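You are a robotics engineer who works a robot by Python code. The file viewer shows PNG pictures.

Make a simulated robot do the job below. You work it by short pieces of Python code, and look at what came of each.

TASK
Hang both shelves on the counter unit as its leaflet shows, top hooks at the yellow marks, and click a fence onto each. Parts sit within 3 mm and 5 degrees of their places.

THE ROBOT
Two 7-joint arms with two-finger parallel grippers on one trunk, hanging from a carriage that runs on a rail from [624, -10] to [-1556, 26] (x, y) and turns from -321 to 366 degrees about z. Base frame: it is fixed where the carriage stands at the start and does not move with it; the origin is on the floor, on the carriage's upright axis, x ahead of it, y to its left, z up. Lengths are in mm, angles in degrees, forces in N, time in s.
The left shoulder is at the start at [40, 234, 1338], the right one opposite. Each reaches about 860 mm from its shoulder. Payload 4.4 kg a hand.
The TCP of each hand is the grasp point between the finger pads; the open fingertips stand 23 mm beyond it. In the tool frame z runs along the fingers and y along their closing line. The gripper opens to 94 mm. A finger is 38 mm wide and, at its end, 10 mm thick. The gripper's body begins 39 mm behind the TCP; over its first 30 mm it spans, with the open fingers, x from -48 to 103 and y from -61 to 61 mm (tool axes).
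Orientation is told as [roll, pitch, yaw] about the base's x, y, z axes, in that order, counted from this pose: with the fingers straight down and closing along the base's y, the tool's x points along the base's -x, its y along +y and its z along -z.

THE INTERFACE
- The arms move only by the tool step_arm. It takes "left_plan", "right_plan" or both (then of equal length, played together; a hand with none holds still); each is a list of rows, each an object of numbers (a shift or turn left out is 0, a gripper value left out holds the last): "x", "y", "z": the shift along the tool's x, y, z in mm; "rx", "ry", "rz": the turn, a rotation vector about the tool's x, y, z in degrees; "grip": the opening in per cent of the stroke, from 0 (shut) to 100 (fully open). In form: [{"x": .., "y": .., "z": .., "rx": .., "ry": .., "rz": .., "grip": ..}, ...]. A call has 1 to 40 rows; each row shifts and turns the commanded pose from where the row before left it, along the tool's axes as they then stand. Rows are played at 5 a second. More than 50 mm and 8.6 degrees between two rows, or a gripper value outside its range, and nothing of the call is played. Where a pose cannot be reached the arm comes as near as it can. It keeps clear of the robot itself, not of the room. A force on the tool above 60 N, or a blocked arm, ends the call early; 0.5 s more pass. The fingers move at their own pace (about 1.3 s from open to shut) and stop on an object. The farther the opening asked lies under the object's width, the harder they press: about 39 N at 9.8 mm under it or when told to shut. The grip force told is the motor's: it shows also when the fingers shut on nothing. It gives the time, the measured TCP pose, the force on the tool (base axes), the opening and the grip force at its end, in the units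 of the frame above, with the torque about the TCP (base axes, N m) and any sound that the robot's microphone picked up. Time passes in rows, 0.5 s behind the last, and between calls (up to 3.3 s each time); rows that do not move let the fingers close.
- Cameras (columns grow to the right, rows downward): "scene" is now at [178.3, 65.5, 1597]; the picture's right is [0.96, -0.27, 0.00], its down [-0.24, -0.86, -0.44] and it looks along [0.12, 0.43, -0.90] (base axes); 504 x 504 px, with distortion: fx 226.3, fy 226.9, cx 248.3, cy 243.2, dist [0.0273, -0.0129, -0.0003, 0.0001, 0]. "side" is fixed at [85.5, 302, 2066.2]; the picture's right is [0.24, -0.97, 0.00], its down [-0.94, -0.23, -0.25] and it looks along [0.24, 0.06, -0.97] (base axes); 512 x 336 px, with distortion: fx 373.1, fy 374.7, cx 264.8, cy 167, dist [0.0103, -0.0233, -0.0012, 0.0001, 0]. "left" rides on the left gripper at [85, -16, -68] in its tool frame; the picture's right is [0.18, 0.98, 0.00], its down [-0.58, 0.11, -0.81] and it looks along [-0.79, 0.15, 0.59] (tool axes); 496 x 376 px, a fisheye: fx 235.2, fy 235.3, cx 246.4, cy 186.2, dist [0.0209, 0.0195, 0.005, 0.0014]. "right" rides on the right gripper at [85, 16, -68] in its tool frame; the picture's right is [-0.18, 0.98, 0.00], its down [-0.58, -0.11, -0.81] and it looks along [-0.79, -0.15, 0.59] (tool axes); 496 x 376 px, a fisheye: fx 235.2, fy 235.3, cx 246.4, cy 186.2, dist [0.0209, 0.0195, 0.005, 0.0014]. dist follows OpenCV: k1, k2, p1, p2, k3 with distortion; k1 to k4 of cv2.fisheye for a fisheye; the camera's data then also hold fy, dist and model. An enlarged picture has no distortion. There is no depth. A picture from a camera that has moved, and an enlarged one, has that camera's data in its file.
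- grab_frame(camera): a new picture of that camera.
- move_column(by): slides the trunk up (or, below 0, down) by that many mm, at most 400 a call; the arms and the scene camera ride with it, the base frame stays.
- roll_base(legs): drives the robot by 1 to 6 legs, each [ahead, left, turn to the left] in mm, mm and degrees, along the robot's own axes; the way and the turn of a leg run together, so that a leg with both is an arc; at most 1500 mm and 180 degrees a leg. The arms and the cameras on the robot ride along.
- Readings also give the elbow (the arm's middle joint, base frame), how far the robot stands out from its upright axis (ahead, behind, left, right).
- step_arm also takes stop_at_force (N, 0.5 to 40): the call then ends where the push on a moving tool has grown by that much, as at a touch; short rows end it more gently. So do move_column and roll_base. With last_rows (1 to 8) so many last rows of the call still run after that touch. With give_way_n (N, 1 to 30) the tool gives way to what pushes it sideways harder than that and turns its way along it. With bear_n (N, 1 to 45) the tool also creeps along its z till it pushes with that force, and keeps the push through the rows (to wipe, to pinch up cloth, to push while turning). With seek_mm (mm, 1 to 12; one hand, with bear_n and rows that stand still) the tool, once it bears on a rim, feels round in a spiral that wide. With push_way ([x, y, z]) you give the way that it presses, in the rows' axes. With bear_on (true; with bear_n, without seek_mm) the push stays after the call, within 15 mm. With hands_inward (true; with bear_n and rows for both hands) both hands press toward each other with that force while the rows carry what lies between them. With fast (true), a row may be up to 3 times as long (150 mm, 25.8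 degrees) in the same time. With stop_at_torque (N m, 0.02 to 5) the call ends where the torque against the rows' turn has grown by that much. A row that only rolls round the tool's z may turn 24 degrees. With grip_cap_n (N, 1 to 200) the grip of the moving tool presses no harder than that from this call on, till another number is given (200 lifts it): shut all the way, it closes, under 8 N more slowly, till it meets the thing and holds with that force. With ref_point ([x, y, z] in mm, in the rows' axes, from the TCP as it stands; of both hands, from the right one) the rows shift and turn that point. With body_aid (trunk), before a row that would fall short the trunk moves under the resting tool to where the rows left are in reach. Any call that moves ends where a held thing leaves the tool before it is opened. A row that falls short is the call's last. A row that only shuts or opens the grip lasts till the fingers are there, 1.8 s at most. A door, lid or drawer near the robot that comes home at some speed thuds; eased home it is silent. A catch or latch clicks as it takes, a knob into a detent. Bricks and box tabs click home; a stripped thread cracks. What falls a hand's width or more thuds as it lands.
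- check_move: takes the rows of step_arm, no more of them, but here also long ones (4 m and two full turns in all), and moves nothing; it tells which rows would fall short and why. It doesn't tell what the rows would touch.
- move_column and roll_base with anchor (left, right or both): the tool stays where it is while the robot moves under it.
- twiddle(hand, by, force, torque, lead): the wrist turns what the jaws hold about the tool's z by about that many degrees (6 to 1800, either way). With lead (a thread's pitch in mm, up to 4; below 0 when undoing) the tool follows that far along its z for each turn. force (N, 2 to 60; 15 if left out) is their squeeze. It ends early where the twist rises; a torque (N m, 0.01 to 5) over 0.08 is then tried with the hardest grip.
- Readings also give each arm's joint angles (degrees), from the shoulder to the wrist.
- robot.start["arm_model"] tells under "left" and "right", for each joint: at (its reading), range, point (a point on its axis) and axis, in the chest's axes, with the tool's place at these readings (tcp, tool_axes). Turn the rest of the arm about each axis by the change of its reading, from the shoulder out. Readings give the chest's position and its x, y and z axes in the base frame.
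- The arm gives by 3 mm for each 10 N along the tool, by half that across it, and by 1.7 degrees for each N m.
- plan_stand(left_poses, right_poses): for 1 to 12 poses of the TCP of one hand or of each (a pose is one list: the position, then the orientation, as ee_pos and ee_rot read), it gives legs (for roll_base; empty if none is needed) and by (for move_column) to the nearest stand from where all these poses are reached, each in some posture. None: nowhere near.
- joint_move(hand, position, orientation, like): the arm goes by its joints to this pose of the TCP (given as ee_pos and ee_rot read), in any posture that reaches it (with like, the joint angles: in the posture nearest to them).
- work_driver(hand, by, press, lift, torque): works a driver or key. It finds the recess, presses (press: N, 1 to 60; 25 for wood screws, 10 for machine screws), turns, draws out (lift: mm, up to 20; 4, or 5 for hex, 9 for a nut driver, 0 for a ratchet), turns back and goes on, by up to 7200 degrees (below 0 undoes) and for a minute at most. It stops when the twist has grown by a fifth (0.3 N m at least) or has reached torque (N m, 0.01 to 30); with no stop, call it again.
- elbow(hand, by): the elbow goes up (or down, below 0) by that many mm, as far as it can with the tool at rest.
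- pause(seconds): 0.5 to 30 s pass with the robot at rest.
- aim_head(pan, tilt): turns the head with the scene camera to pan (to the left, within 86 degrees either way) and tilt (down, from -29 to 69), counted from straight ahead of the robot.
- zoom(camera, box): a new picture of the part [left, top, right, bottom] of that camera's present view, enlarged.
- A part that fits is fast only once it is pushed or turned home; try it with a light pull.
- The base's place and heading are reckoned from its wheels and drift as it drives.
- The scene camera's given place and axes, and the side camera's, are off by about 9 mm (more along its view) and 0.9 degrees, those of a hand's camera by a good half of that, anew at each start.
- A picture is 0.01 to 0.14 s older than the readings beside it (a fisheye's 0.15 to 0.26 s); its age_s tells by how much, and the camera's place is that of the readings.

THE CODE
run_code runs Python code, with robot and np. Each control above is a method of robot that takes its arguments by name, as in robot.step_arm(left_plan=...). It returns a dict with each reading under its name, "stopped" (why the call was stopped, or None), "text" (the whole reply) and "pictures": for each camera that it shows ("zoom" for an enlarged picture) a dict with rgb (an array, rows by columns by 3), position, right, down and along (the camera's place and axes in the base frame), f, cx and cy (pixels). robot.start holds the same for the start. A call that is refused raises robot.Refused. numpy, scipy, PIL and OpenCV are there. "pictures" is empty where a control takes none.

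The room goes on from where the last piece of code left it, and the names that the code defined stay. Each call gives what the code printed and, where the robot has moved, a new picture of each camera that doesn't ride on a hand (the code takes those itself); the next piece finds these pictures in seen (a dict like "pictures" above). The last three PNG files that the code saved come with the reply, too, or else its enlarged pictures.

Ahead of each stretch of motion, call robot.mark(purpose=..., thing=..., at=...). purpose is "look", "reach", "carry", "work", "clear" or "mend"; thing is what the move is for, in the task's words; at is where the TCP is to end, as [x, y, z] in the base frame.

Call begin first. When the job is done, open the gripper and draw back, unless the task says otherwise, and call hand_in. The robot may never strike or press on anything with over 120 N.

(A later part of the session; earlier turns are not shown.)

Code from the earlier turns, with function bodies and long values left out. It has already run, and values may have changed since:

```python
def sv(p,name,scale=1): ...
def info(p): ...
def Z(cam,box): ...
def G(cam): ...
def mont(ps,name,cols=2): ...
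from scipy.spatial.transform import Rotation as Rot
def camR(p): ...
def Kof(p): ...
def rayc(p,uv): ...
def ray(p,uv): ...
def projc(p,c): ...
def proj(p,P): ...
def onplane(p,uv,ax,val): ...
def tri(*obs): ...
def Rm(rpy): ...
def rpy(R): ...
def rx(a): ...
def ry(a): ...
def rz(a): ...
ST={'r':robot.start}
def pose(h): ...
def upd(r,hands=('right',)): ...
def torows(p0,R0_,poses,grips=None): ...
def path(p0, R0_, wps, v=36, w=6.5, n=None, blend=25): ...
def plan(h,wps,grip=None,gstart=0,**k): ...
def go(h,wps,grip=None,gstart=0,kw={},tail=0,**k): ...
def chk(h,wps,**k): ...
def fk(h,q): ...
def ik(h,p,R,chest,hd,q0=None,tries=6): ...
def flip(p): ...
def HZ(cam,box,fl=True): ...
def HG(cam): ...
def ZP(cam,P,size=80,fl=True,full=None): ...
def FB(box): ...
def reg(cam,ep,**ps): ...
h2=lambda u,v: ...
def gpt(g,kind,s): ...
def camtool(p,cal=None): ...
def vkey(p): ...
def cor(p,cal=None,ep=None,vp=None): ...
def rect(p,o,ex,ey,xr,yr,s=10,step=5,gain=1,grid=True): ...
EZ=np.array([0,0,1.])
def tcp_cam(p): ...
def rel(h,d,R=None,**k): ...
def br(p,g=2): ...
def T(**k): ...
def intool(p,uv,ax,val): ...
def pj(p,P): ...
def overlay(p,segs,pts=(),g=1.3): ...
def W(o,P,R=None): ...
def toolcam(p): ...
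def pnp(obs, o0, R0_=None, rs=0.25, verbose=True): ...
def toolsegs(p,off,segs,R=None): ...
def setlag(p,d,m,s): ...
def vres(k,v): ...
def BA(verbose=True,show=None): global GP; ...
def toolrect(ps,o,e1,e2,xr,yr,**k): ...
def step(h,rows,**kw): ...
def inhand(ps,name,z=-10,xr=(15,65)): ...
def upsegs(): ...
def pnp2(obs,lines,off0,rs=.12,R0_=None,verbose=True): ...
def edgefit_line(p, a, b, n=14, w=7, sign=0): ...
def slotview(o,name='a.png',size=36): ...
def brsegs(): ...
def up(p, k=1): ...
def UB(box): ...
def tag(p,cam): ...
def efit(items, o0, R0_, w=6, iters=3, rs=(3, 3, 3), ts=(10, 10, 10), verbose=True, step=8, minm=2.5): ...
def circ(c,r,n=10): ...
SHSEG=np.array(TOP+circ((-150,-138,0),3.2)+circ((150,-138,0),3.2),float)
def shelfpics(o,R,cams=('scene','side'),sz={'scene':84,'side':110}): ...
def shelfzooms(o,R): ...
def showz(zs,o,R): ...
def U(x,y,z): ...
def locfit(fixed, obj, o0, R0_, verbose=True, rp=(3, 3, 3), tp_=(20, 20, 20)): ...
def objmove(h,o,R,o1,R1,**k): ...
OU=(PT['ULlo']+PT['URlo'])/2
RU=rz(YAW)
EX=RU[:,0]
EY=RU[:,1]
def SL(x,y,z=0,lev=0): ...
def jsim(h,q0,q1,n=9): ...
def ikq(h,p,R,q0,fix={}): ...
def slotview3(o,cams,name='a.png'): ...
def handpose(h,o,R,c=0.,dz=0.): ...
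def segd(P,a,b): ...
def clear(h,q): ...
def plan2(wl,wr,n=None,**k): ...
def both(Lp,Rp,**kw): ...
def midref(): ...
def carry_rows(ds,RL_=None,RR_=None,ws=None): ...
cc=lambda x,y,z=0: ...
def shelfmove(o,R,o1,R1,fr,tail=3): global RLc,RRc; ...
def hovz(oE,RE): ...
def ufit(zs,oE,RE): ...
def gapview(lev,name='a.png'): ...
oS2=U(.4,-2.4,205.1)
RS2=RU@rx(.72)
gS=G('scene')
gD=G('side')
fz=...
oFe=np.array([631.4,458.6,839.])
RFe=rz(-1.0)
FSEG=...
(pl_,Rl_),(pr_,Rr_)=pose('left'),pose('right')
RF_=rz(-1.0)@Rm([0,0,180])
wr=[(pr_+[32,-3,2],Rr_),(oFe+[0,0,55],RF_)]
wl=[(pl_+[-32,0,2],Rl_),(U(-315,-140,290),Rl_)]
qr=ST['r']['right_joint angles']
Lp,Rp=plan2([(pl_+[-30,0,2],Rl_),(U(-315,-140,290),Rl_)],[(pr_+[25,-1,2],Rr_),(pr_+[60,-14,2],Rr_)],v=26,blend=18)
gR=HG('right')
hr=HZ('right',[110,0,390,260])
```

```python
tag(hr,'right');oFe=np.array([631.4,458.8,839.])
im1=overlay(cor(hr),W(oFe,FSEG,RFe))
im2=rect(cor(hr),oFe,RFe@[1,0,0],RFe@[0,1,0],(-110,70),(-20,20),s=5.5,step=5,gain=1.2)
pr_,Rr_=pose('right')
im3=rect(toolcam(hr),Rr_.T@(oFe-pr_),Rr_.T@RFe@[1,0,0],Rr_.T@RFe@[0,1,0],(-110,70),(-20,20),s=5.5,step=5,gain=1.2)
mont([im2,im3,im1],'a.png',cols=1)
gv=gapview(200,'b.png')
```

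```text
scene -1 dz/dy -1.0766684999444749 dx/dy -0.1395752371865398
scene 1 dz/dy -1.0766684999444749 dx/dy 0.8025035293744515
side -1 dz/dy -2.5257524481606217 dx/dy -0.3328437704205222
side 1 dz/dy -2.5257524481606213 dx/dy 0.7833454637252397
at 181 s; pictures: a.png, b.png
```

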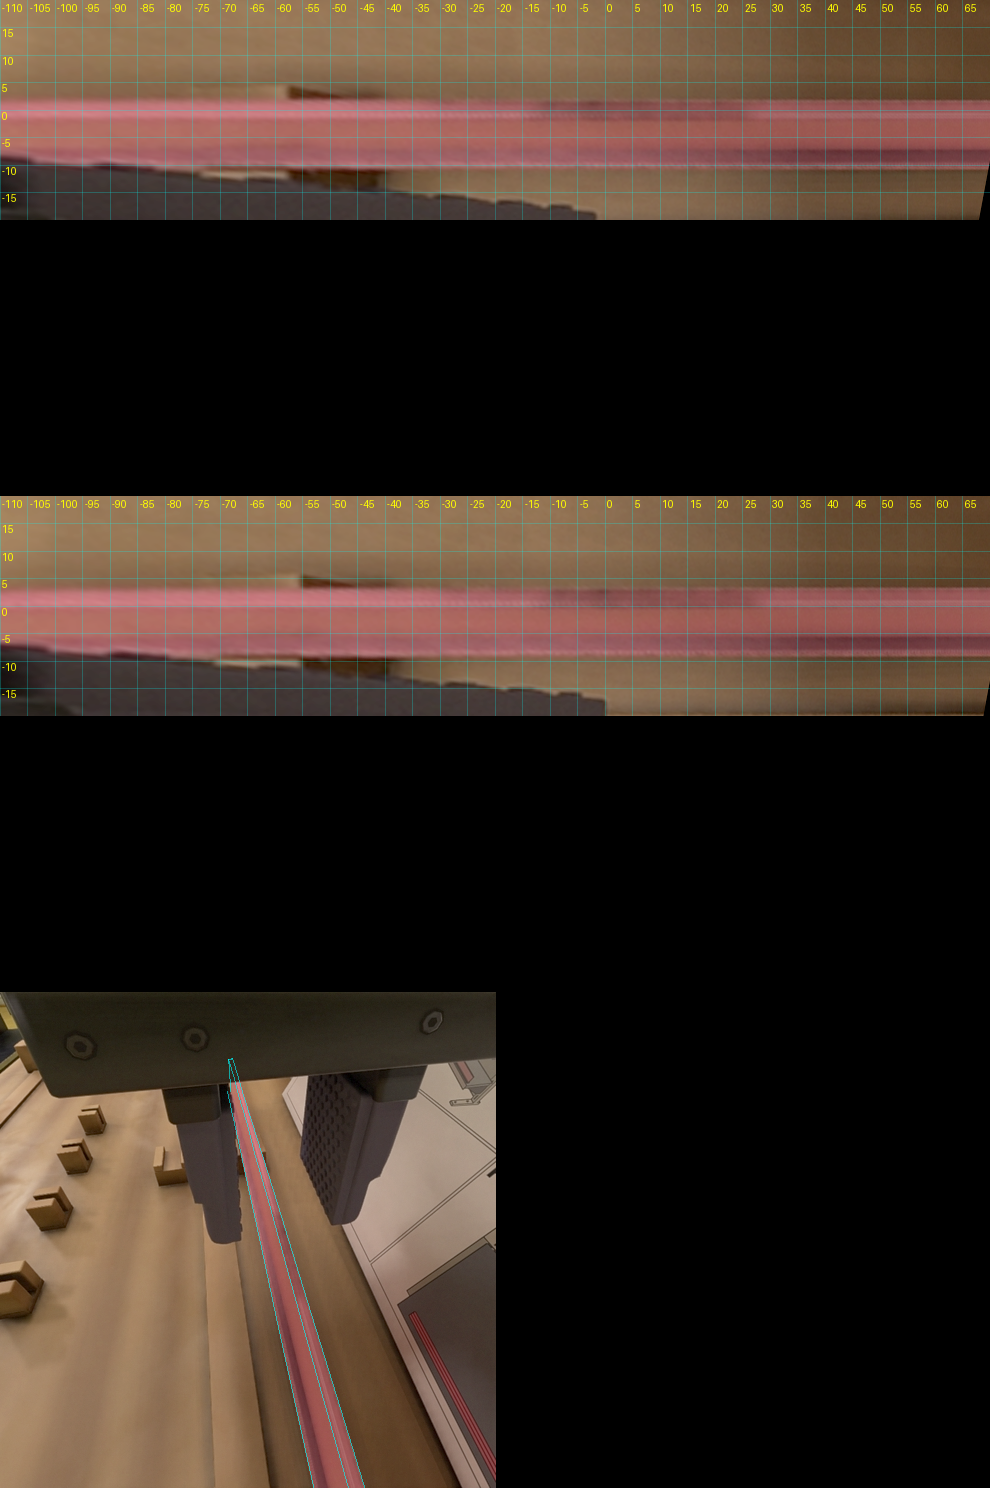

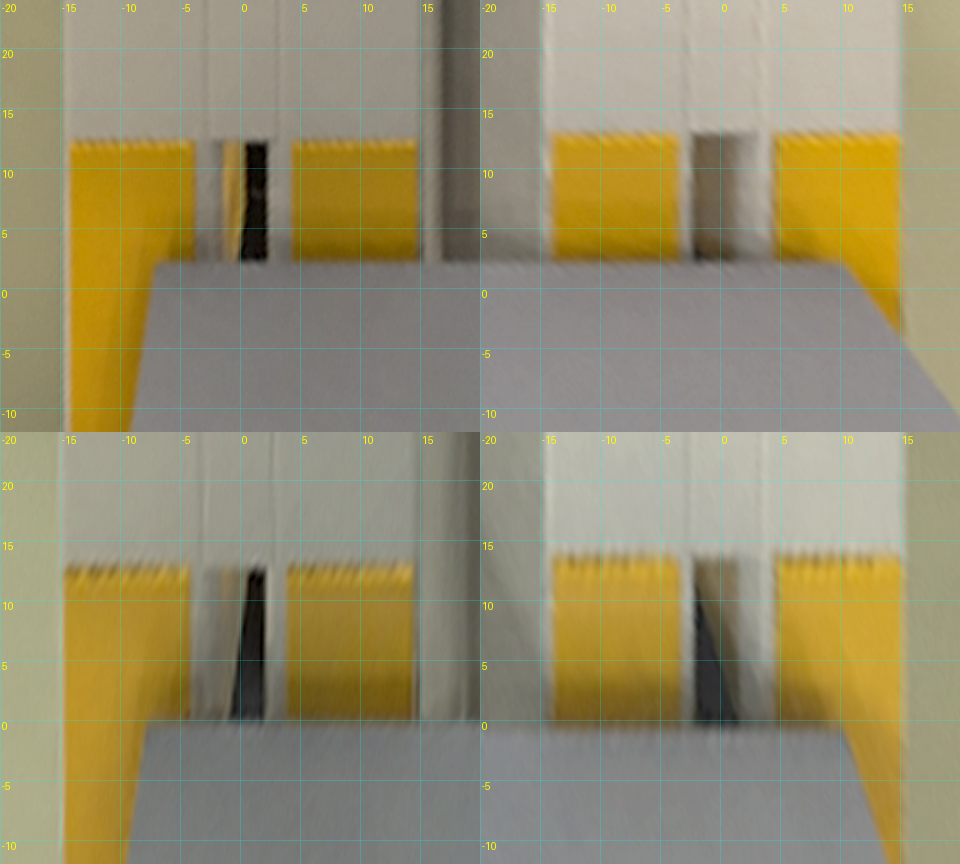

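```python
robot.mark(purpose='reach',thing='second fence',at=[631.4,459.5,829.])
r=go('right',[(np.array([631.4,459.4,829.5]),RF_)],tail=1,v=22)
hr0=tag(HZ('right',[110,0,390,260]),'right')
pr_,Rr_=pose('right')
im2=rect(cor(hr0),oFe,RFe@[1,0,0],RFe@[0,1,0],(-60,70),(-20,20),s=7,step=5,gain=1.2)
im3=rect(toolcam(hr0),Rr_.T@(oFe-pr_),Rr_.T@RFe@[1,0,0],Rr_.T@RFe@[0,1,0],(-60,70),(-20,20),s=7,step=5,gain=1.2)
mont([im2,im3],'a.png',cols=1);sv(dict(rgb=br(hr0,1.3)),'b.png')
```

```text
stopped: None t 182.7
right pos [631.6, 458.2, 830.6] rot [0.0, -0.2, 179.2] F [-0.1, 0.3, 0.1] T [0.03, 0.01, 0.03] gap 29.9 0.0 
   q [34.2, 64.4, -70.7, 48.6, 95.8, -51.4, -104.4] elbow [537.6, 219.0, 1191.4]
  > right joints allow a turn about the tool's z of: [270.0, -60.0]
at 183 s; pictures: scene, side, a.png, b.png
```

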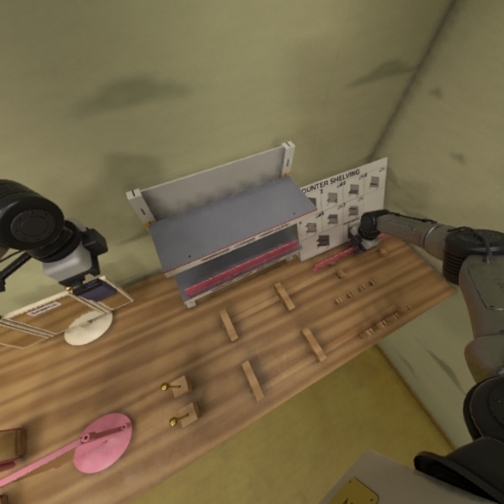

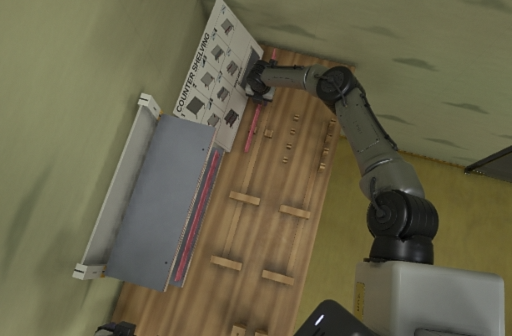

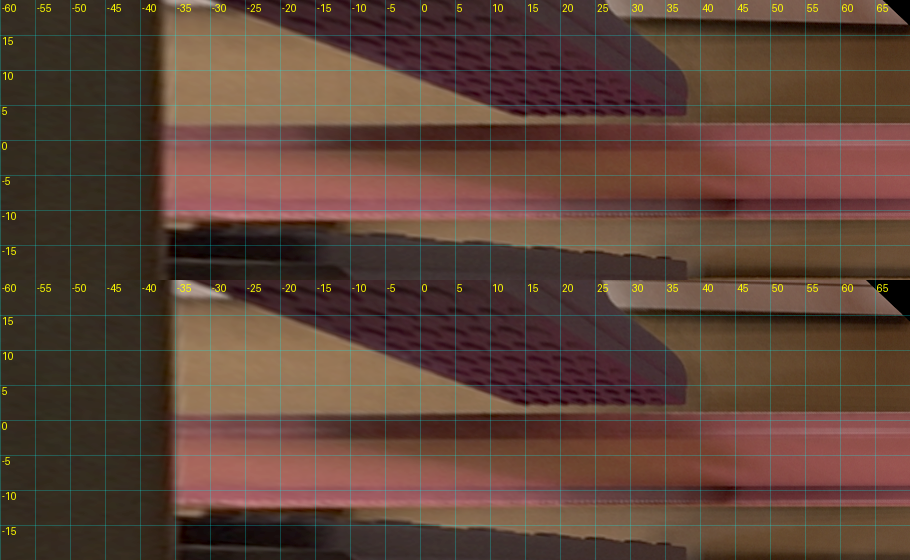

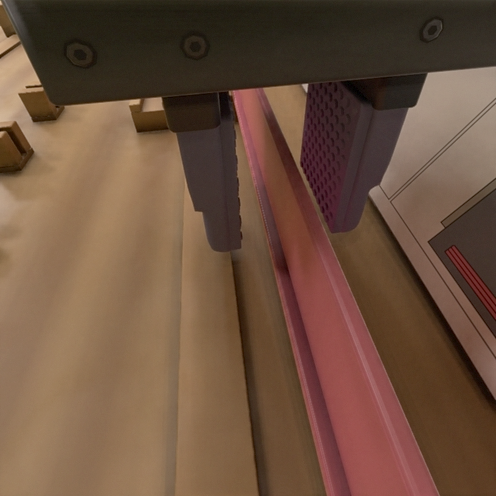

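```python
r=step('right',[{'grip':0.}]+[{'x':0.}])
pr_,Rr_=pose('right')
S2=lambda x,y,z=0: oS2+RS2@np.array([x,y,z],float)
fo=Rr_.T@(np.array([631.4,pr_[1],799.])-pr_);print('foot centre in tool',fo)
RT2=RS2@rz(1.0)@Rr_ if 0 else RS2@Rm([0,0,180])
pT=S2(0,-138,14+9)-RT2@fo;print(pT,rpy(RT2))
wps=[(pr_+[0,0,62],Rr_),(np.array([440,466,1188.]),RT2),(pT+[25,-4,13],RT2),(pT,RT2)]
rows=plan('right',wps,v=34,blend=45)
print(len(rows),robot.check_move(right_plan=plan('right',wps+[(pT-[0,0,26],RT2)],v=34,blend=45))['text'])
qr=r['right_joint angles']
for q_,Qn in path(pr_,Rr_,wps,v=34,blend=45):
    qr,e_=ikq('right',q_,Qn,qr);print(q_.round(),(RU.T@(q_+Qn@(fo+[0,0,14])-OU)).round(),qr.round())
```

```text
stopped: None t 183.9
right pos [631.4, 458.2, 830.5] rot [0.3, 0.2, 179.1] F [0.5, -0.4, 0.7] T [0.02, 0.23, 0.06] gap 3.7 38.7 
   q [34.4, 64.4, -71.0, 48.8, 95.1, -51.4, -103.6] elbow [534.8, 221.3, 1196.3]
  > right joints allow a turn about the tool's z of: [270.0, -60.0]
foot centre in tool [-0.11 -0.16 31.5 ]
[ 172.51  535.72 1178.06] [ -0.72   0.   178.99]
23 every row is in reach
[631. 458. 843.] [ 461. -211. -122.] [  35.   67.  -71.   53.   94.  -52. -101.]
[631. 458. 869.] [ 460. -211.  -96.] [ 36.  71. -71.  59.  93. -54. -98.]
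[624. 458. 900.] [ 454. -211.  -66.] [ 37.  75. -71.  66.  92. -56. -94.]
[609. 459. 928.] [ 438. -210.  -38.] [ 39.  78. -70.  73.  90. -58. -89.]
[591. 460. 955.] [ 420. -210.  -11.] [ 40.  81. -70.  80.  88. -60. -84.]
[573. 461. 982.] [ 403. -209.   16.] [ 42.  83. -69.  85.  86. -63. -80.]
[ 556.  461. 1009.] [ 385. -209.   43.] [ 44.  85. -67.  90.  86. -66. -76.]
[ 538.  462. 1036.] [ 367. -208.   71.] [ 46.  86. -66.  95.  85. -70. -73.]
[ 521.  463. 1064.] [ 350. -208.   98.] [ 48.  87. -64.  99.  85. -74. -70.]
[ 503.  463. 1091.] [ 332. -207.  125.] [ 50.  87. -62. 102.  85. -78. -67.]
[ 485.  464. 1118.] [ 314. -207.  152.] [ 52.  87. -60. 106.  86. -82. -64.]
[ 468.  465. 1145.] [ 297. -206.  180.] [ 55.  87. -58. 108.  87. -87. -61.]
[ 448.  467. 1169.] [ 278. -205.  204.] [ 57.  85. -56. 110.  87. -91. -58.]
[ 424.  471. 1184.] [ 253. -201.  218.] [ 59.  82. -55. 112.  88. -95. -54.]
[ 395.  478. 1189.] [ 224. -194.  223.] [ 61.  78. -55. 113.  87. -97. -50.]
[ 364.  487. 1189.] [ 193. -186.  223.] [  62.   74.  -55.  113.   86. -100.  -45.]
[ 333.  495. 1189.] [ 161. -178.  224.] [  64.   69.  -56.  114.   85. -102.  -41.]
[ 301.  504. 1190.] [ 130. -170.  224.] [  65.   64.  -57.  113.   84. -103.  -37.]
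[ 270.  512. 1190.] [  98. -162.  224.] [  66.   60.  -58.  112.   83. -105.  -34.]
[ 239.  521. 1191.] [  67. -155.  225.] [  68.   55.  -59.  111.   82. -106.  -31.]
[ 208.  529. 1191.] [  36. -147.  225.] [  69.   50.  -60.  109.   81. -107.  -28.]
[ 184.  534. 1184.] [  12. -142.  218.] [  69.   47.  -61.  108.   79. -107.  -27.]
[ 173.  536. 1178.] [   0. -141.  212.] [  69.   45.  -61.  107.   79. -106.  -26.]
at 184 s; pictures: scene, side
```

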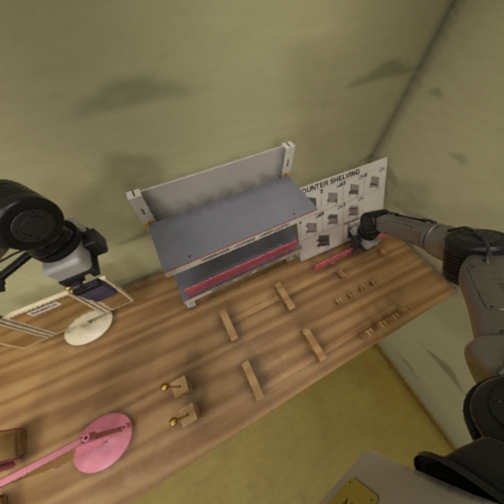

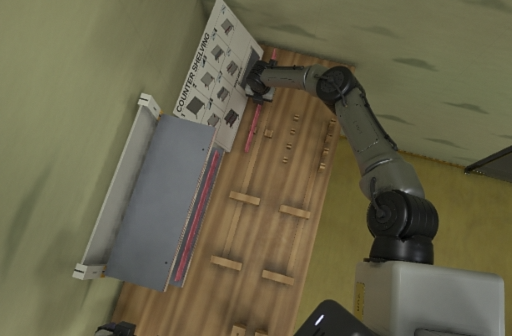

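```python
robot.mark(purpose='carry',thing='second fence',at=[float(v) for v in pT-[0,0,23]])
r=go('right',wps,tail=2,v=34,blend=45)
print(r['right_mean force'])
def fv2(zc):
    gS=G('scene');gD=G('side');gL=G('left')
    return [tag(ZP('scene',U(s*172,-140,zc+15),46,full=gS),'scene') for s in(-1,1)]+[tag(ZP('side',U(s*172,-140,zc+15),50,full=gD),'side') for s in(-1,1)]+[tag(ZP('left',U(-165,-140,zc+12),60,full=gL),'left')]
fv=fv2(215)
mont([br(p_,1.2) for p_ in fv[:2]],'a.png');mont([br(p_,1.2) for p_ in fv[2:4]],'b.png');mont([br(fv[4],1.3),G('left')],'c.png')
```

```text
stopped: None t 189.0
right pos [175.1, 532.5, 1178.0] rot [-1.0, -0.3, 179.0] F [-0.2, -0.5, -1.0] T [-0.01, 0.02, 0.01] gap 3.7 38.8 
   q [71.5, 46.7, -65.6, 107.6, 80.3, -103.2, -25.2] elbow [446.2, 363.5, 1267.9]
  > right joints allow a turn about the tool's z of: [200.0, -140.0]
[-0.36, 0.16, -1.01]
at 189 s; pictures: scene, side, a.png, b.png, c.png
```

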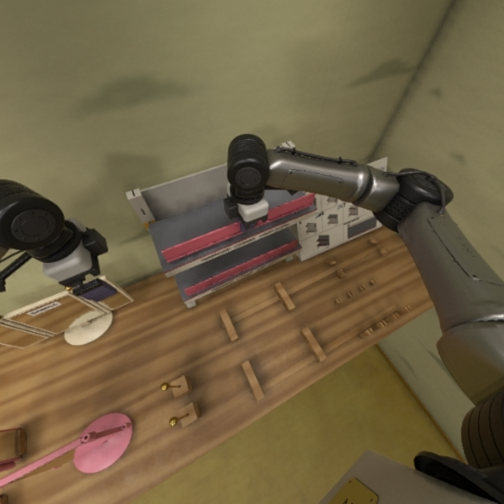

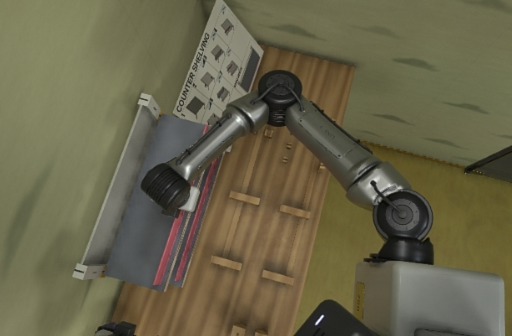

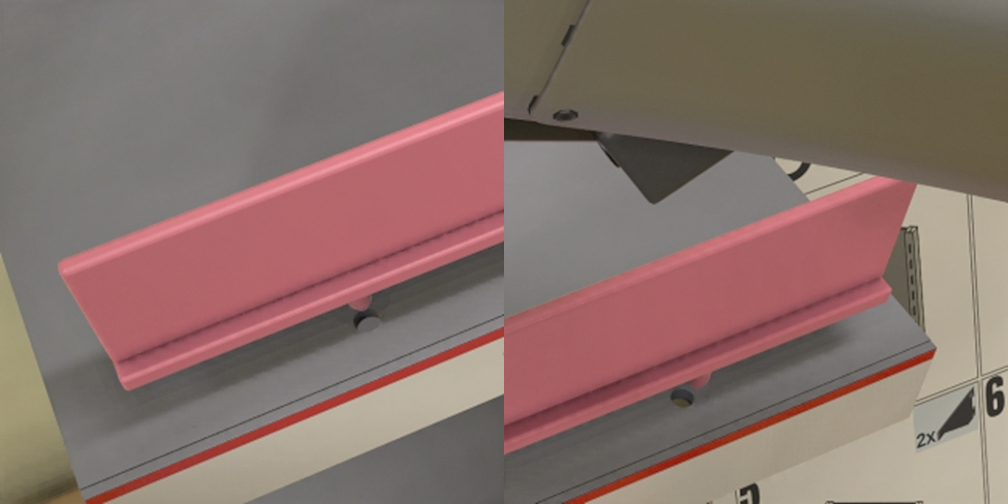

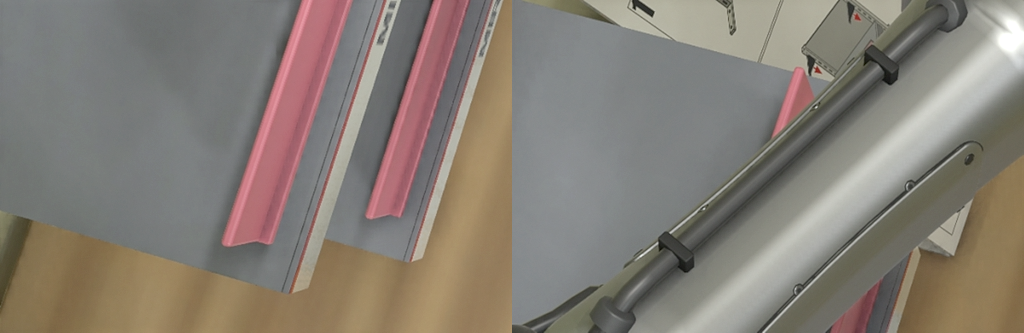

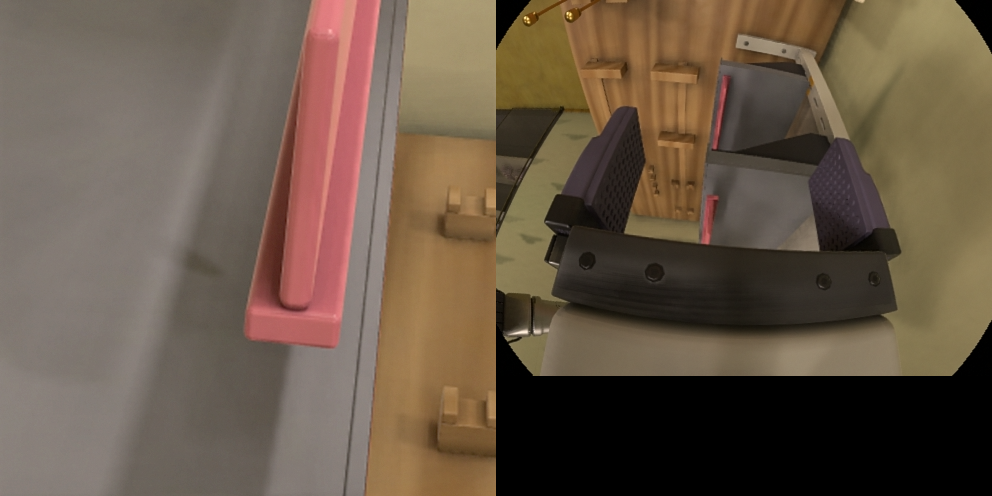

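```python
SU=lambda x,y,z=0: tuple(RU.T@(S2(x,y,z)-OU))
fx=[(fv[0],(367.5,321),SU(-150,-138)),(fv[0],(87,499),SU(-217,-153)),(fv[1],(682,397),SU(150,-138)),(fv[1],(936,348),SU(217,-153)),(fv[2],(290,293),SU(-217,-153))]
ob=[(fv[0],(60,269),(-200,-2,40)),(fv[0],(126,391),(-200,-6,0)),(fv[0],(361,303),(-150,0,-14)),(fv[1],(893,289),(200,-6,4)),(fv[1],(889,300),(200,-6,0)),(fv[1],(700,382),(150,0,-14)),
    (fv[2],(226,246),(-200,0,40)),(fv[2],(270,245),(-200,-6,3)),(fv[3],(798,67),(200,0,40))]
pr_,Rr_=pose('right');oG=pr_+Rr_@fo;RG=Rr_@Rm([0,0,180]).T
print('by hand',RS2.T@(oG-S2(0,-138)),Rot.from_matrix(RS2.T@RG).as_euler('xyz',degrees=True))
oG2,RG2=locfit(fx,ob,oG,RG,rp=(.6,1,1))
for s in(-1,1): print('peg tip',s,RS2.T@(oG2+RG2@[s*150,0,-14]-S2(s*150,-138)))
circ=lambda c,r_,z:[((c+r_*np.cos(a_),r_*np.sin(a_),z),(c+r_*np.cos(a_+np.pi/6),r_*np.sin(a_+np.pi/6),z)) for a_ in np.arange(12)*np.pi/6]
FS2=np.array([((-200,s*2,40),(200,s*2,40)) for s in(-1,1)]+[((e*200,-2,40),(e*200,2,40)) for e in(-1,1)]+[((e*200,-2,40),(e*200,-2,4)) for e in(-1,1)]+[((-200,-6,z_),(200,-6,z_)) for z_ in(0,4)]+[((e*200,-6,z_),(e*200,6,z_)) for e in(-1,1) for z_ in(0,4)]+circ(-150,2,-14)+circ(150,2,-14),float)
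ims=[overlay(cor(p_),np.concatenate([W(oG2,FS2,RG2),W(oS2,SHSEG,RS2)])) for p_ in fv]
mont(ims[:2],'a.png');mont(ims[2:4],'b.png');mont(ims[4:],'c.png',1)
```

```text
by hand [ 2.48 -3.02 22.98] [0.28 0.3  0.01]
unit frame [   1.   -144.32  227.67] rot [0.76 1.12 0.19] sd [0.21 0.42 0.65 0.35 0.19 0.11] 
res [0, -1, 0, 1, 0, 1, 0, 0, 0, 0, 1, 2, -3, -5, 2, 1, 1, -1, 1, -1, -4, 5, 0, -1, 1, 1, 0, 0]
peg tip -1 [ 0.36 -4.08 13.3 ]
peg tip 1 [ 0.3  -3.16  7.42]
at 189 s; pictures: a.png, b.png, c.png
```

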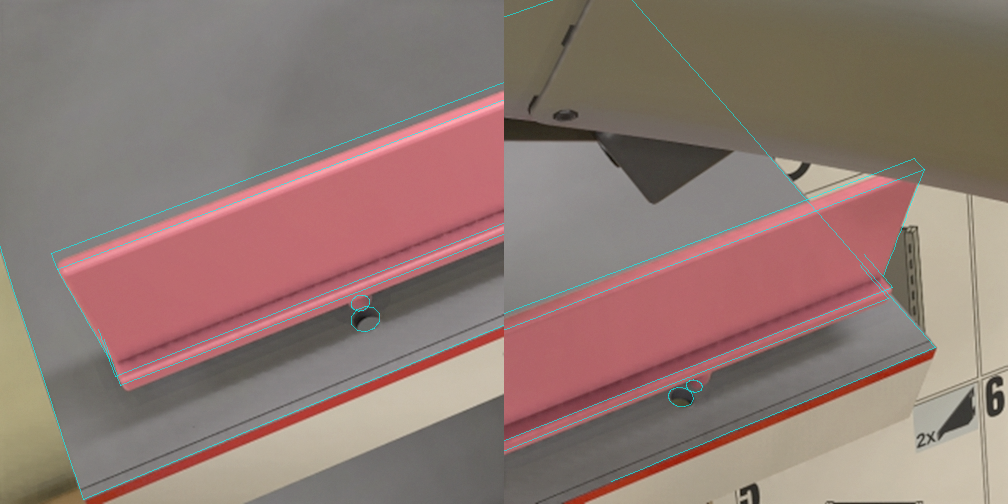

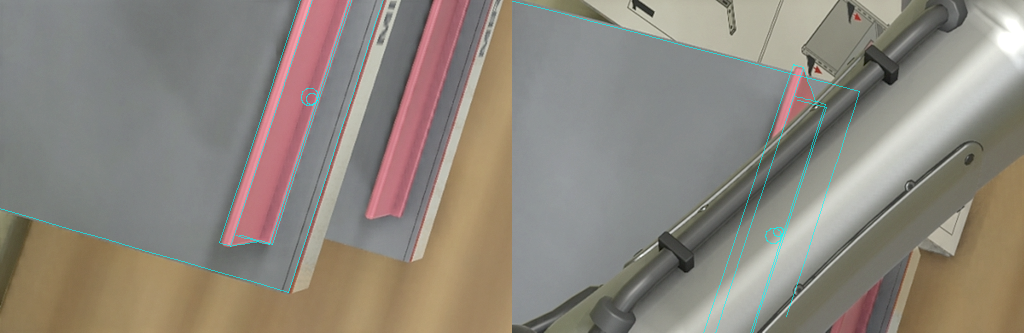

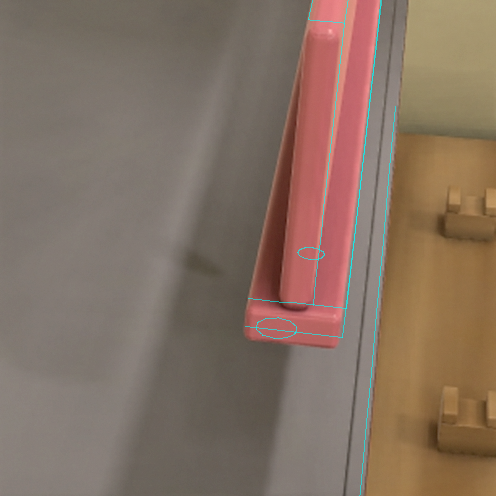

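```python
def fsegs(p_,o,R,H=40.,rr=1.):
    # silhouette edges of the fence as seen by camera p_
    c=R.T@(p_['position']-o);S=[]
    def sil(y0,z0,sg):
        d=np.array([y0-c[1],z0-c[2]]);d/=np.linalg.norm(d);n=sg*np.array([-d[1],d[0]]);return y0+rr*n[0],z0+rr*n[1]
    y,z=sil(2-rr,H-rr,1);S.append(((-198,y,z),(198,y,z)))
    y,z=sil(-6+rr,rr,-1);S+=[((-198,y,z),(-160,y,z)),((-140,y,z),(140,y,z)),((160,y,z),(198,y,z))]
    for e in(-1,1):
        d=np.array([e*(200-rr)-c[0],-2+rr-c[1]]);d/=np.linalg.norm(d);n=e*np.array([d[1],-d[0]])
        if e*(e*200-c[0])>0: S.append(((e*(200-rr)+rr*n[0],-2+rr+rr*n[1],9),(e*(200-rr)+rr*n[0],-2+rr+rr*n[1],H-2)))
    return np.array(S,float)
gS=G('scene');gD=G('side')
lo=[tag(ZP('scene',U(s*172,-140,20),40,full=gS),'scene') for s in(-1,1)]
oL1=U(-1.0,-2.9,3.9)+RU@Rot.from_euler('xyz',[.44,-.1,-.2],degrees=True).as_matrix()@[0,-138,0]
ims=[rect(cor(p_),oL1,EX,EZ,(s*175-40,s*175+40),(-25,50),s=6.2,step=5,gain=1.1) for p_,s in zip(lo,(-1,1))]
ims+=[rect(cor(p_),S2(0,-138),EX,EZ,(s*175-40,s*175+40),(-10,65),s=6.2,step=5,gain=1.1) for p_,s in zip(fv,(-1,1))]
mont(ims,'a.png')
for p_ in lo[:1]+fv[:1]+fv[2:3]: print(RU.T@(cor(p_)['position']-OU))
hr=tag(HZ('right',[110,0,390,260]),'right');mont([br(hr0,1.3),br(hr,1.3)],'b.png')
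```

```text
[-147.77 -445.93  680.  ]
[-147.77 -445.93  680.  ]
[ -84.76 -376.28 1150.39]
at 189 s; pictures: a.png, b.png
```

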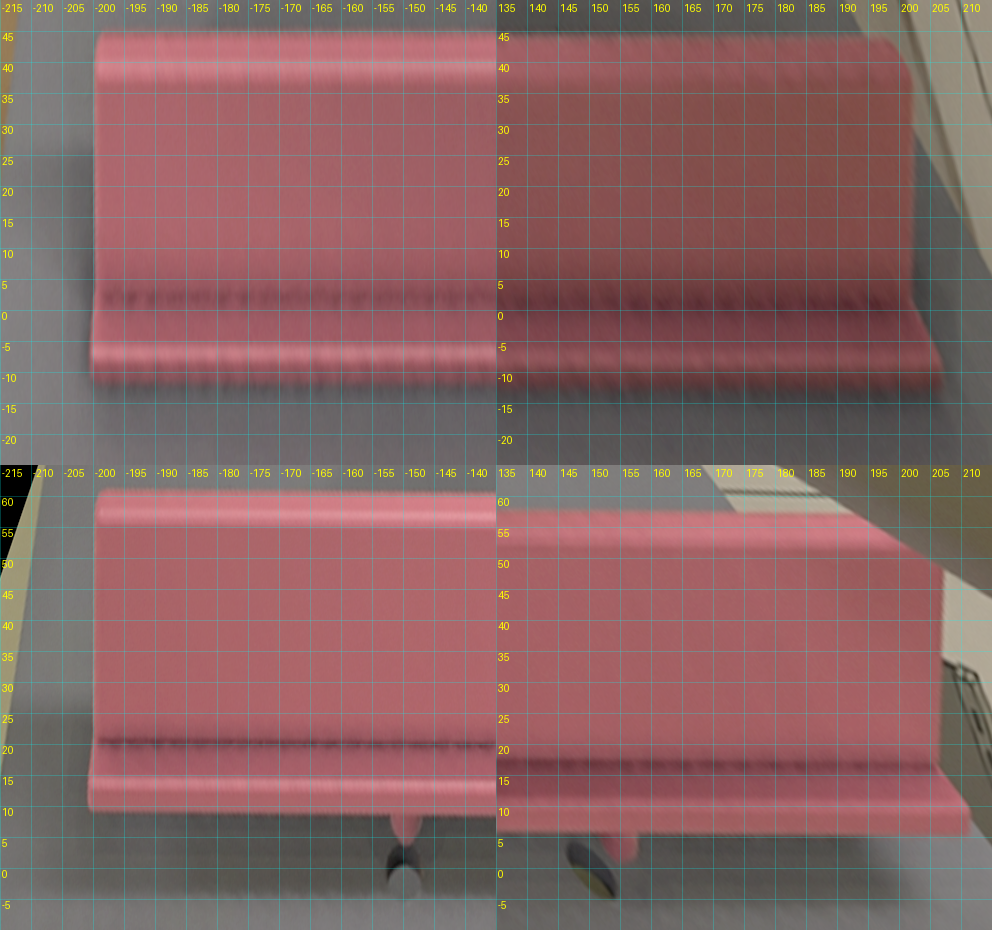

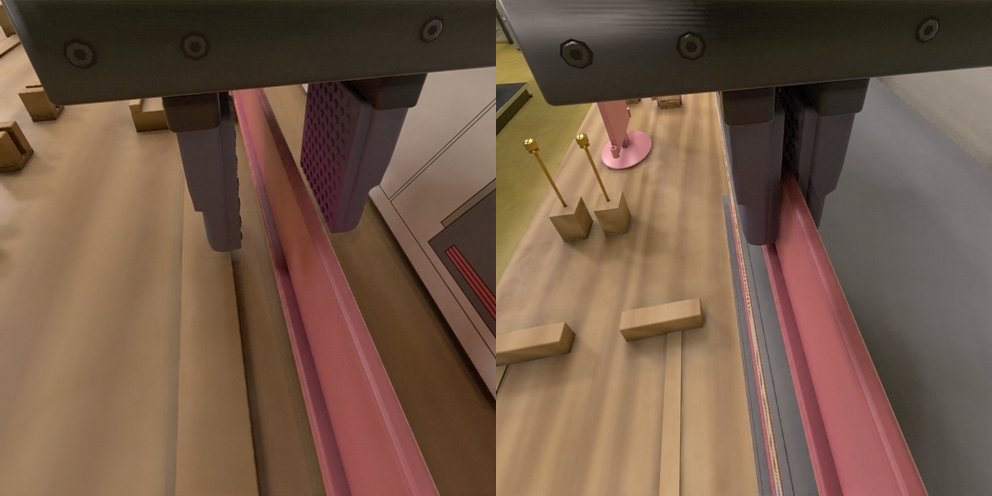

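```python
def fencefit(fv,o0,R0_,show=True):
    cs=[cor(p_) for p_ in fv[:4]]
    hole=lambda s:[((s*150+3.2*np.cos(a_),-138+3.2*np.sin(a_),0),(s*150+3.2*np.cos(a_+np.pi/4),-138+3.2*np.sin(a_+np.pi/4),0)) for a_ in np.pi+np.arange(4)*np.pi/4]
    sh=np.array([((-215,-153,0),(215,-153,0)),((-217,-150,0),(-217,-5,0)),((217,-150,0),(217,-5,0))],float)
    oS,RS=efit([(c_,sh) for c_ in cs[:3]]+[(cs[3],np.array([((217,-110,0),(217,-5,0))],float))],oS2,RS2,w=3,rs=(.1,.1,.1),ts=(1,1,1),verbose=False)
    print('shelf seen at',RS2.T@(oS-oS2),Rot.from_matrix(RS2.T@RS).as_euler('xyz',degrees=True))
    o,R=o0,R0_
    for w_ in(8,3):
        it=[(c_,fsegs(c_,o,R)) for c_ in cs[:3]]+[(cs[3],np.array([((172,1.97,39.25),(199,1.97,39.25)),((200,-1,39.4),(200,1,39.4))]))]
        it[1]=(cs[1],np.array([((100,it[1][1][0,0,1],it[1][1][0,0,2]),(185,it[1][1][0,0,1],it[1][1][0,0,2]))]+list(it[1][1][1:-1])+[(it[1][1][-1,0],it[1][1][-1,0]+[0,0,20])]))
        o,R=efit(it,o,R,w=w_,rs=(.5,2,2),verbose=(w_==3))
    rel_=lambda P:RS.T@(P-oS)
    print('foot centre',rel_(o)-[0,-138,0],'rot',Rot.from_matrix(RS.T@R).as_euler('xyz',degrees=True))
    for s in(-1,1): print('peg tip',s,rel_(o+R@[s*150,0,-14])-[s*150,-138,0])
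    if show:
        ims=[overlay(c_,np.concatenate([W(o,sg,R),W(oS,sh,RS)]),g=1.1) for c_,sg in it];mont(ims[:2],'a.png');mont(ims[2:],'b.png')
    return oS2+RS2@rel_(o),RS2@RS.T@R
oG3,RG3=fencefit(fv,S2(.8,-141.5,24),RS2@ry(.55))
mont([rect(cor(fv[4]),S2(-200,-138),-EY,EZ,(-25,25),(0,70),s=8,step=5,gain=1.1),rect(cor(hr),S2(0,-138),EX,EY,(0,100),(-25,25),s=8,step=5,gain=1.1)],'c.png')
```

```text
shelf seen at [-0.23 -1.06  1.51] [-0.    0.16  0.1 ]
fit [ 173.1   531.29 1147.28] rot [-0.6   0.43 -1.1 ] n 235 med px 0.004036560800849739 sd [0.18 0.33 0.47 0.18 0.16 0.11]
foot centre [ 0.69 -3.9  22.26] rot [-1.32  0.27 -0.19]
peg tip -1 [ 0.63 -3.72  8.98]
peg tip 1 [ 0.62 -4.73  7.55]
at 189 s; pictures: a.png, b.png, c.png
```

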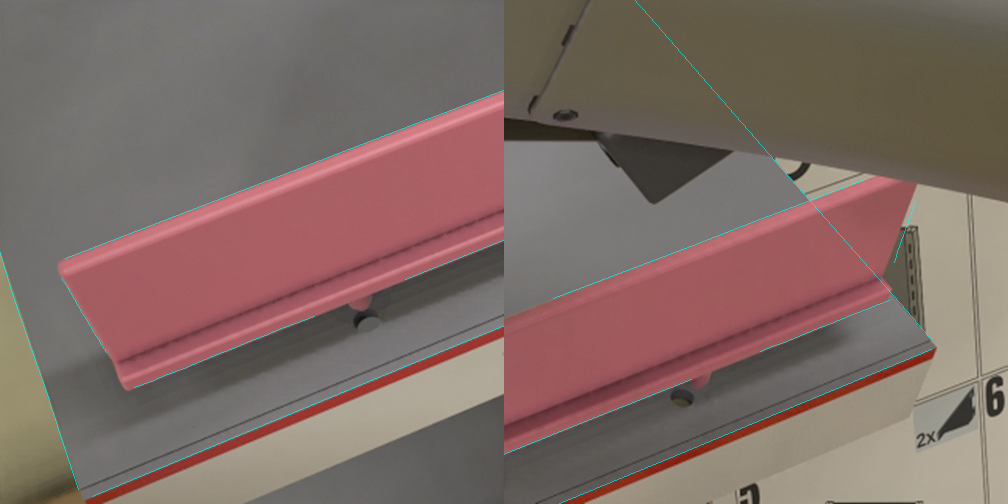

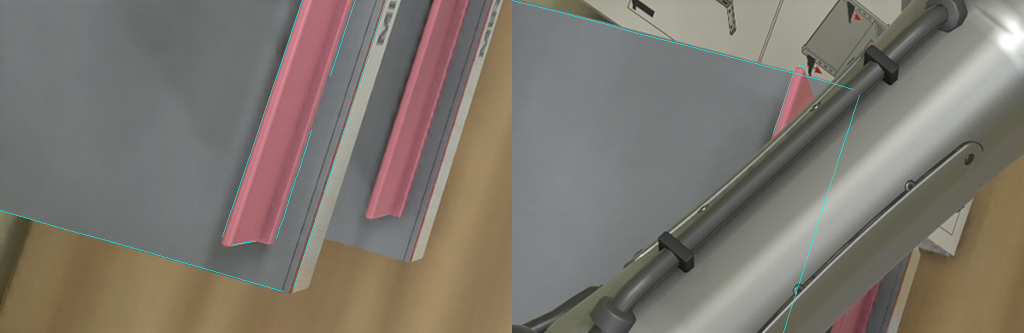

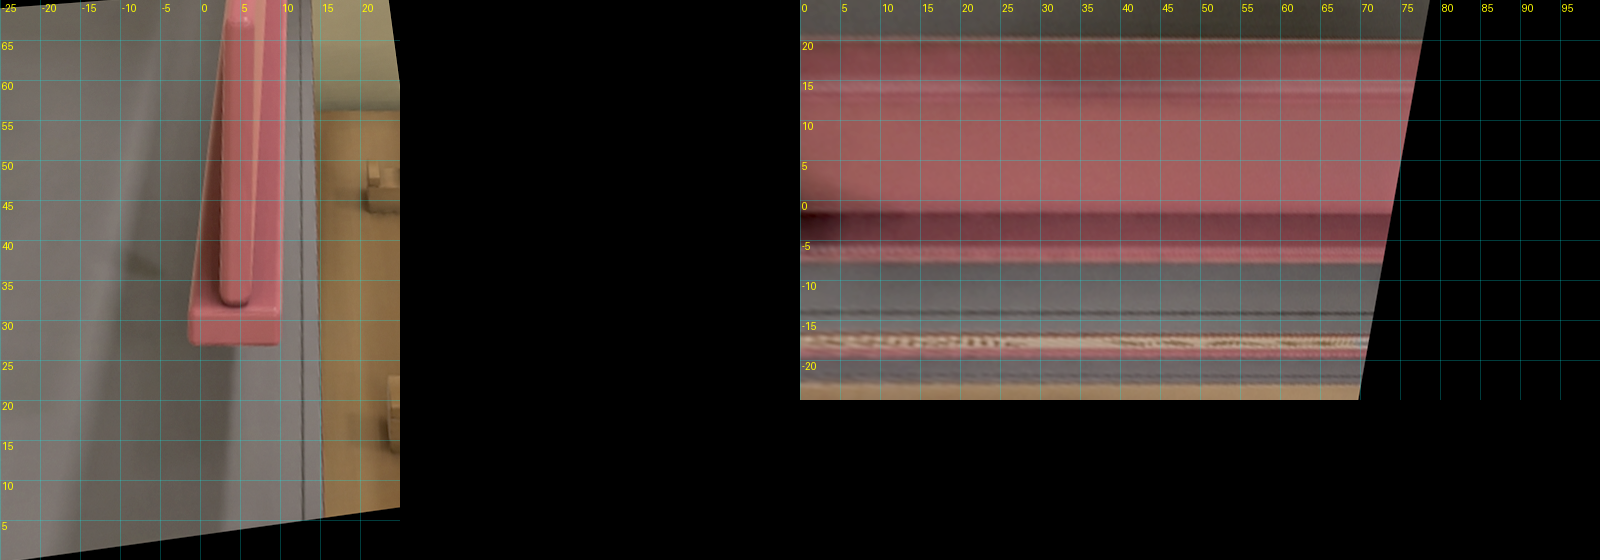

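```python
oG3=S2(.3,-142.2,21.9);RG3=RS2@ry(.6)
pr_,Rr_=pose('right');o1_=S2(0,-138,18.0);D=RS2@RG3.T
r=go('right',[(o1_+D@(pr_-oG3),D@Rr_)],n=3,tail=2)
def pegview():
    global fv
    fv=fv2(212)
    ims=[rect(cor(p_),S2(0,-138),EX,EZ,(s*150-20,s*150+20),(-10,25),s=12,step=5,gain=1.2) for p_,s in zip(fv,(-1,1))]
    ims+=[rect(cor(p_),S2(0,-138),EX,EZ,(s*205-20,s*205+20),(-10,25),s=12,step=5,gain=1.2) for p_,s in zip(fv,(-1,1))]
    mont(ims,'a.png')
    mont([rect(cor(fv[4]),S2(-200,-138),-EY,EZ,(-25,25),(-10,65),s=8,step=5,gain=1.1),rect(cor(fv[2]),S2(0,-138,0),EX,EY,(-225,-165),(-25,35),s=8,step=5,gain=1.1)],'b.png')
pegview()
```

```text
stopped: None t 190.1
right pos [174.2, 537.2, 1175.1] rot [-1.0, 0.2, 179.0] F [0.3, 0.2, -0.9] T [0.0, 0.01, 0.02] gap 3.7 39.2 
   q [71.6, 46.1, -66.0, 106.7, 79.4, -103.3, -25.6] elbow [445.0, 366.9, 1266.6]
  > right joints allow a turn about the tool's z of: [200.0, -140.0]
at 190 s; pictures: scene, side, a.png, b.png
```

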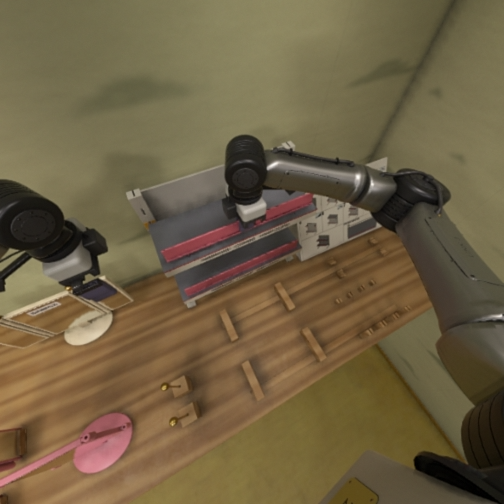

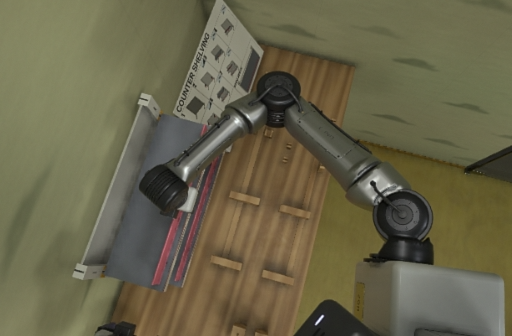

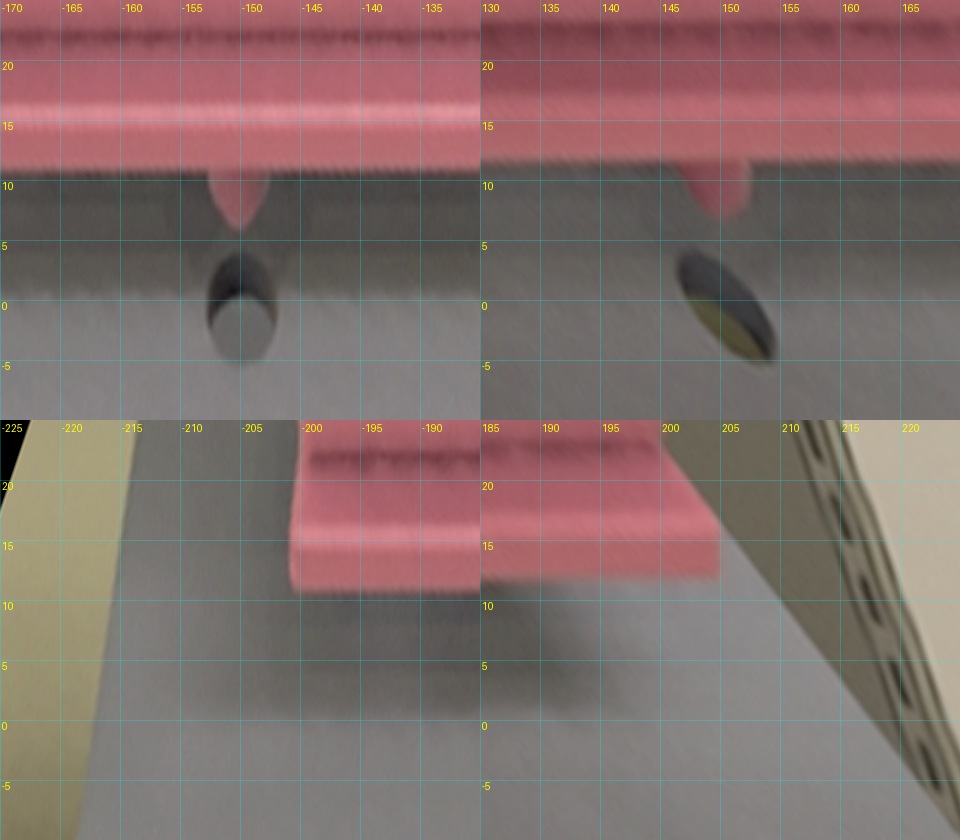

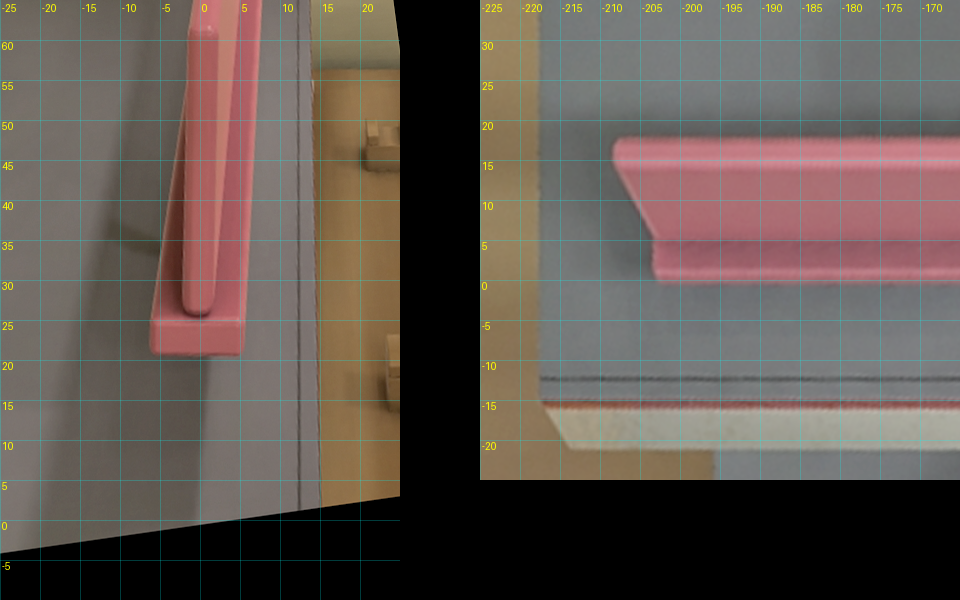

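```python
pr_,Rr_=pose('right');dn=Rr_.T@(RS2@[0,0,-1.]);side_=Rr_.T@(RS2@[.2,-.2,0])
def zrow(k,e=0): v_=dn*k+side_*e;return dict(x=float(v_[0]),y=float(v_[1]),z=float(v_[2]))
robot.mark(purpose='work',thing='second fence',at=[float(v) for v in pr_+RS2@[0,0,-19.]])
r=step('right',[zrow(3,1),zrow(3),zrow(3)]+[zrow(2)]*8,stop_at_force=12)
print(r['text'])
pegview()
```

```text
stopped: stopped in row 8 (right hand): the force on the tool changed by as much as was asked; the commanded pose now lies on the row's line, as far along as the tool got t 192.3
right pos [173.7, 537.8, 1163.0] rot [-0.9, 1.8, 179.3] F [-0.3, 0.0, 1.8] T [0.01, -0.29, 0.03] gap 3.7 39.1 
   q [70.9, 45.8, -67.0, 106.4, 78.0, -103.5, -26.0] elbow [439.6, 365.5, 1261.0]
  > right joints allow a turn about the tool's z of: [200.0, -140.0]
  > stopped in row 8 (right hand): the force on the tool changed by as much as was asked; the commanded pose now lies on the row's line, as far along as the tool got
clock: 192.3
left_ee_pos: [-142.2, 542.9, 1210.5]
left_ee_rot: [0.6, -3.2, -0.9]
left_force: [0.2, 0.2, 0.3]
left_torque: [0.01, 0.02, 0.01]
left_finger_gap: 94.2
left_finger_force: 0.1
left_joint angles: [97.4, 25.5, -96.2, 90.9, 97.9, -83.9, -33.0]
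left_elbow: [-411.5, 340.2, 1385.9]
right_ee_pos: [173.7, 537.8, 1163.0]
right_ee_rot: [-0.9, 1.8, 179.3]
right_force: [-0.3, 0.0, 1.8]
right_torque: [0.01, -0.29, 0.03]
right_finger_gap: 3.7
right_finger_force: 39.1
right_joint angles: [70.9, 45.8, -67.0, 106.4, 78.0, -103.5, -26.0]
right_elbow: [439.6, 365.5, 1261.0]
right joints allow a turn about the tool's z of: [200.0, -140.0]
trunk travel left (down, up): [-480.0, 290.0]
robot x, y, heading: [1.9, 0.7, 96.9]
stands out: [619.0, 94.0, 438.0, 562.0]
chest position: [0.4, -0.5, 1343.4]
chest axes: [[-0.1196, 0.9928, 0.0001], [-0.9928, -0.1196, 0.0], [0.0, -0.0001, 1.0]]
head pan, tilt: [-34.9, 58.0]
stopped in row 8 (right hand): the force on the tool changed by as much as was asked; the commanded pose now lies on the row's line, as far along as the tool got
at 192 s; pictures: scene, side, a.png, b.png
```

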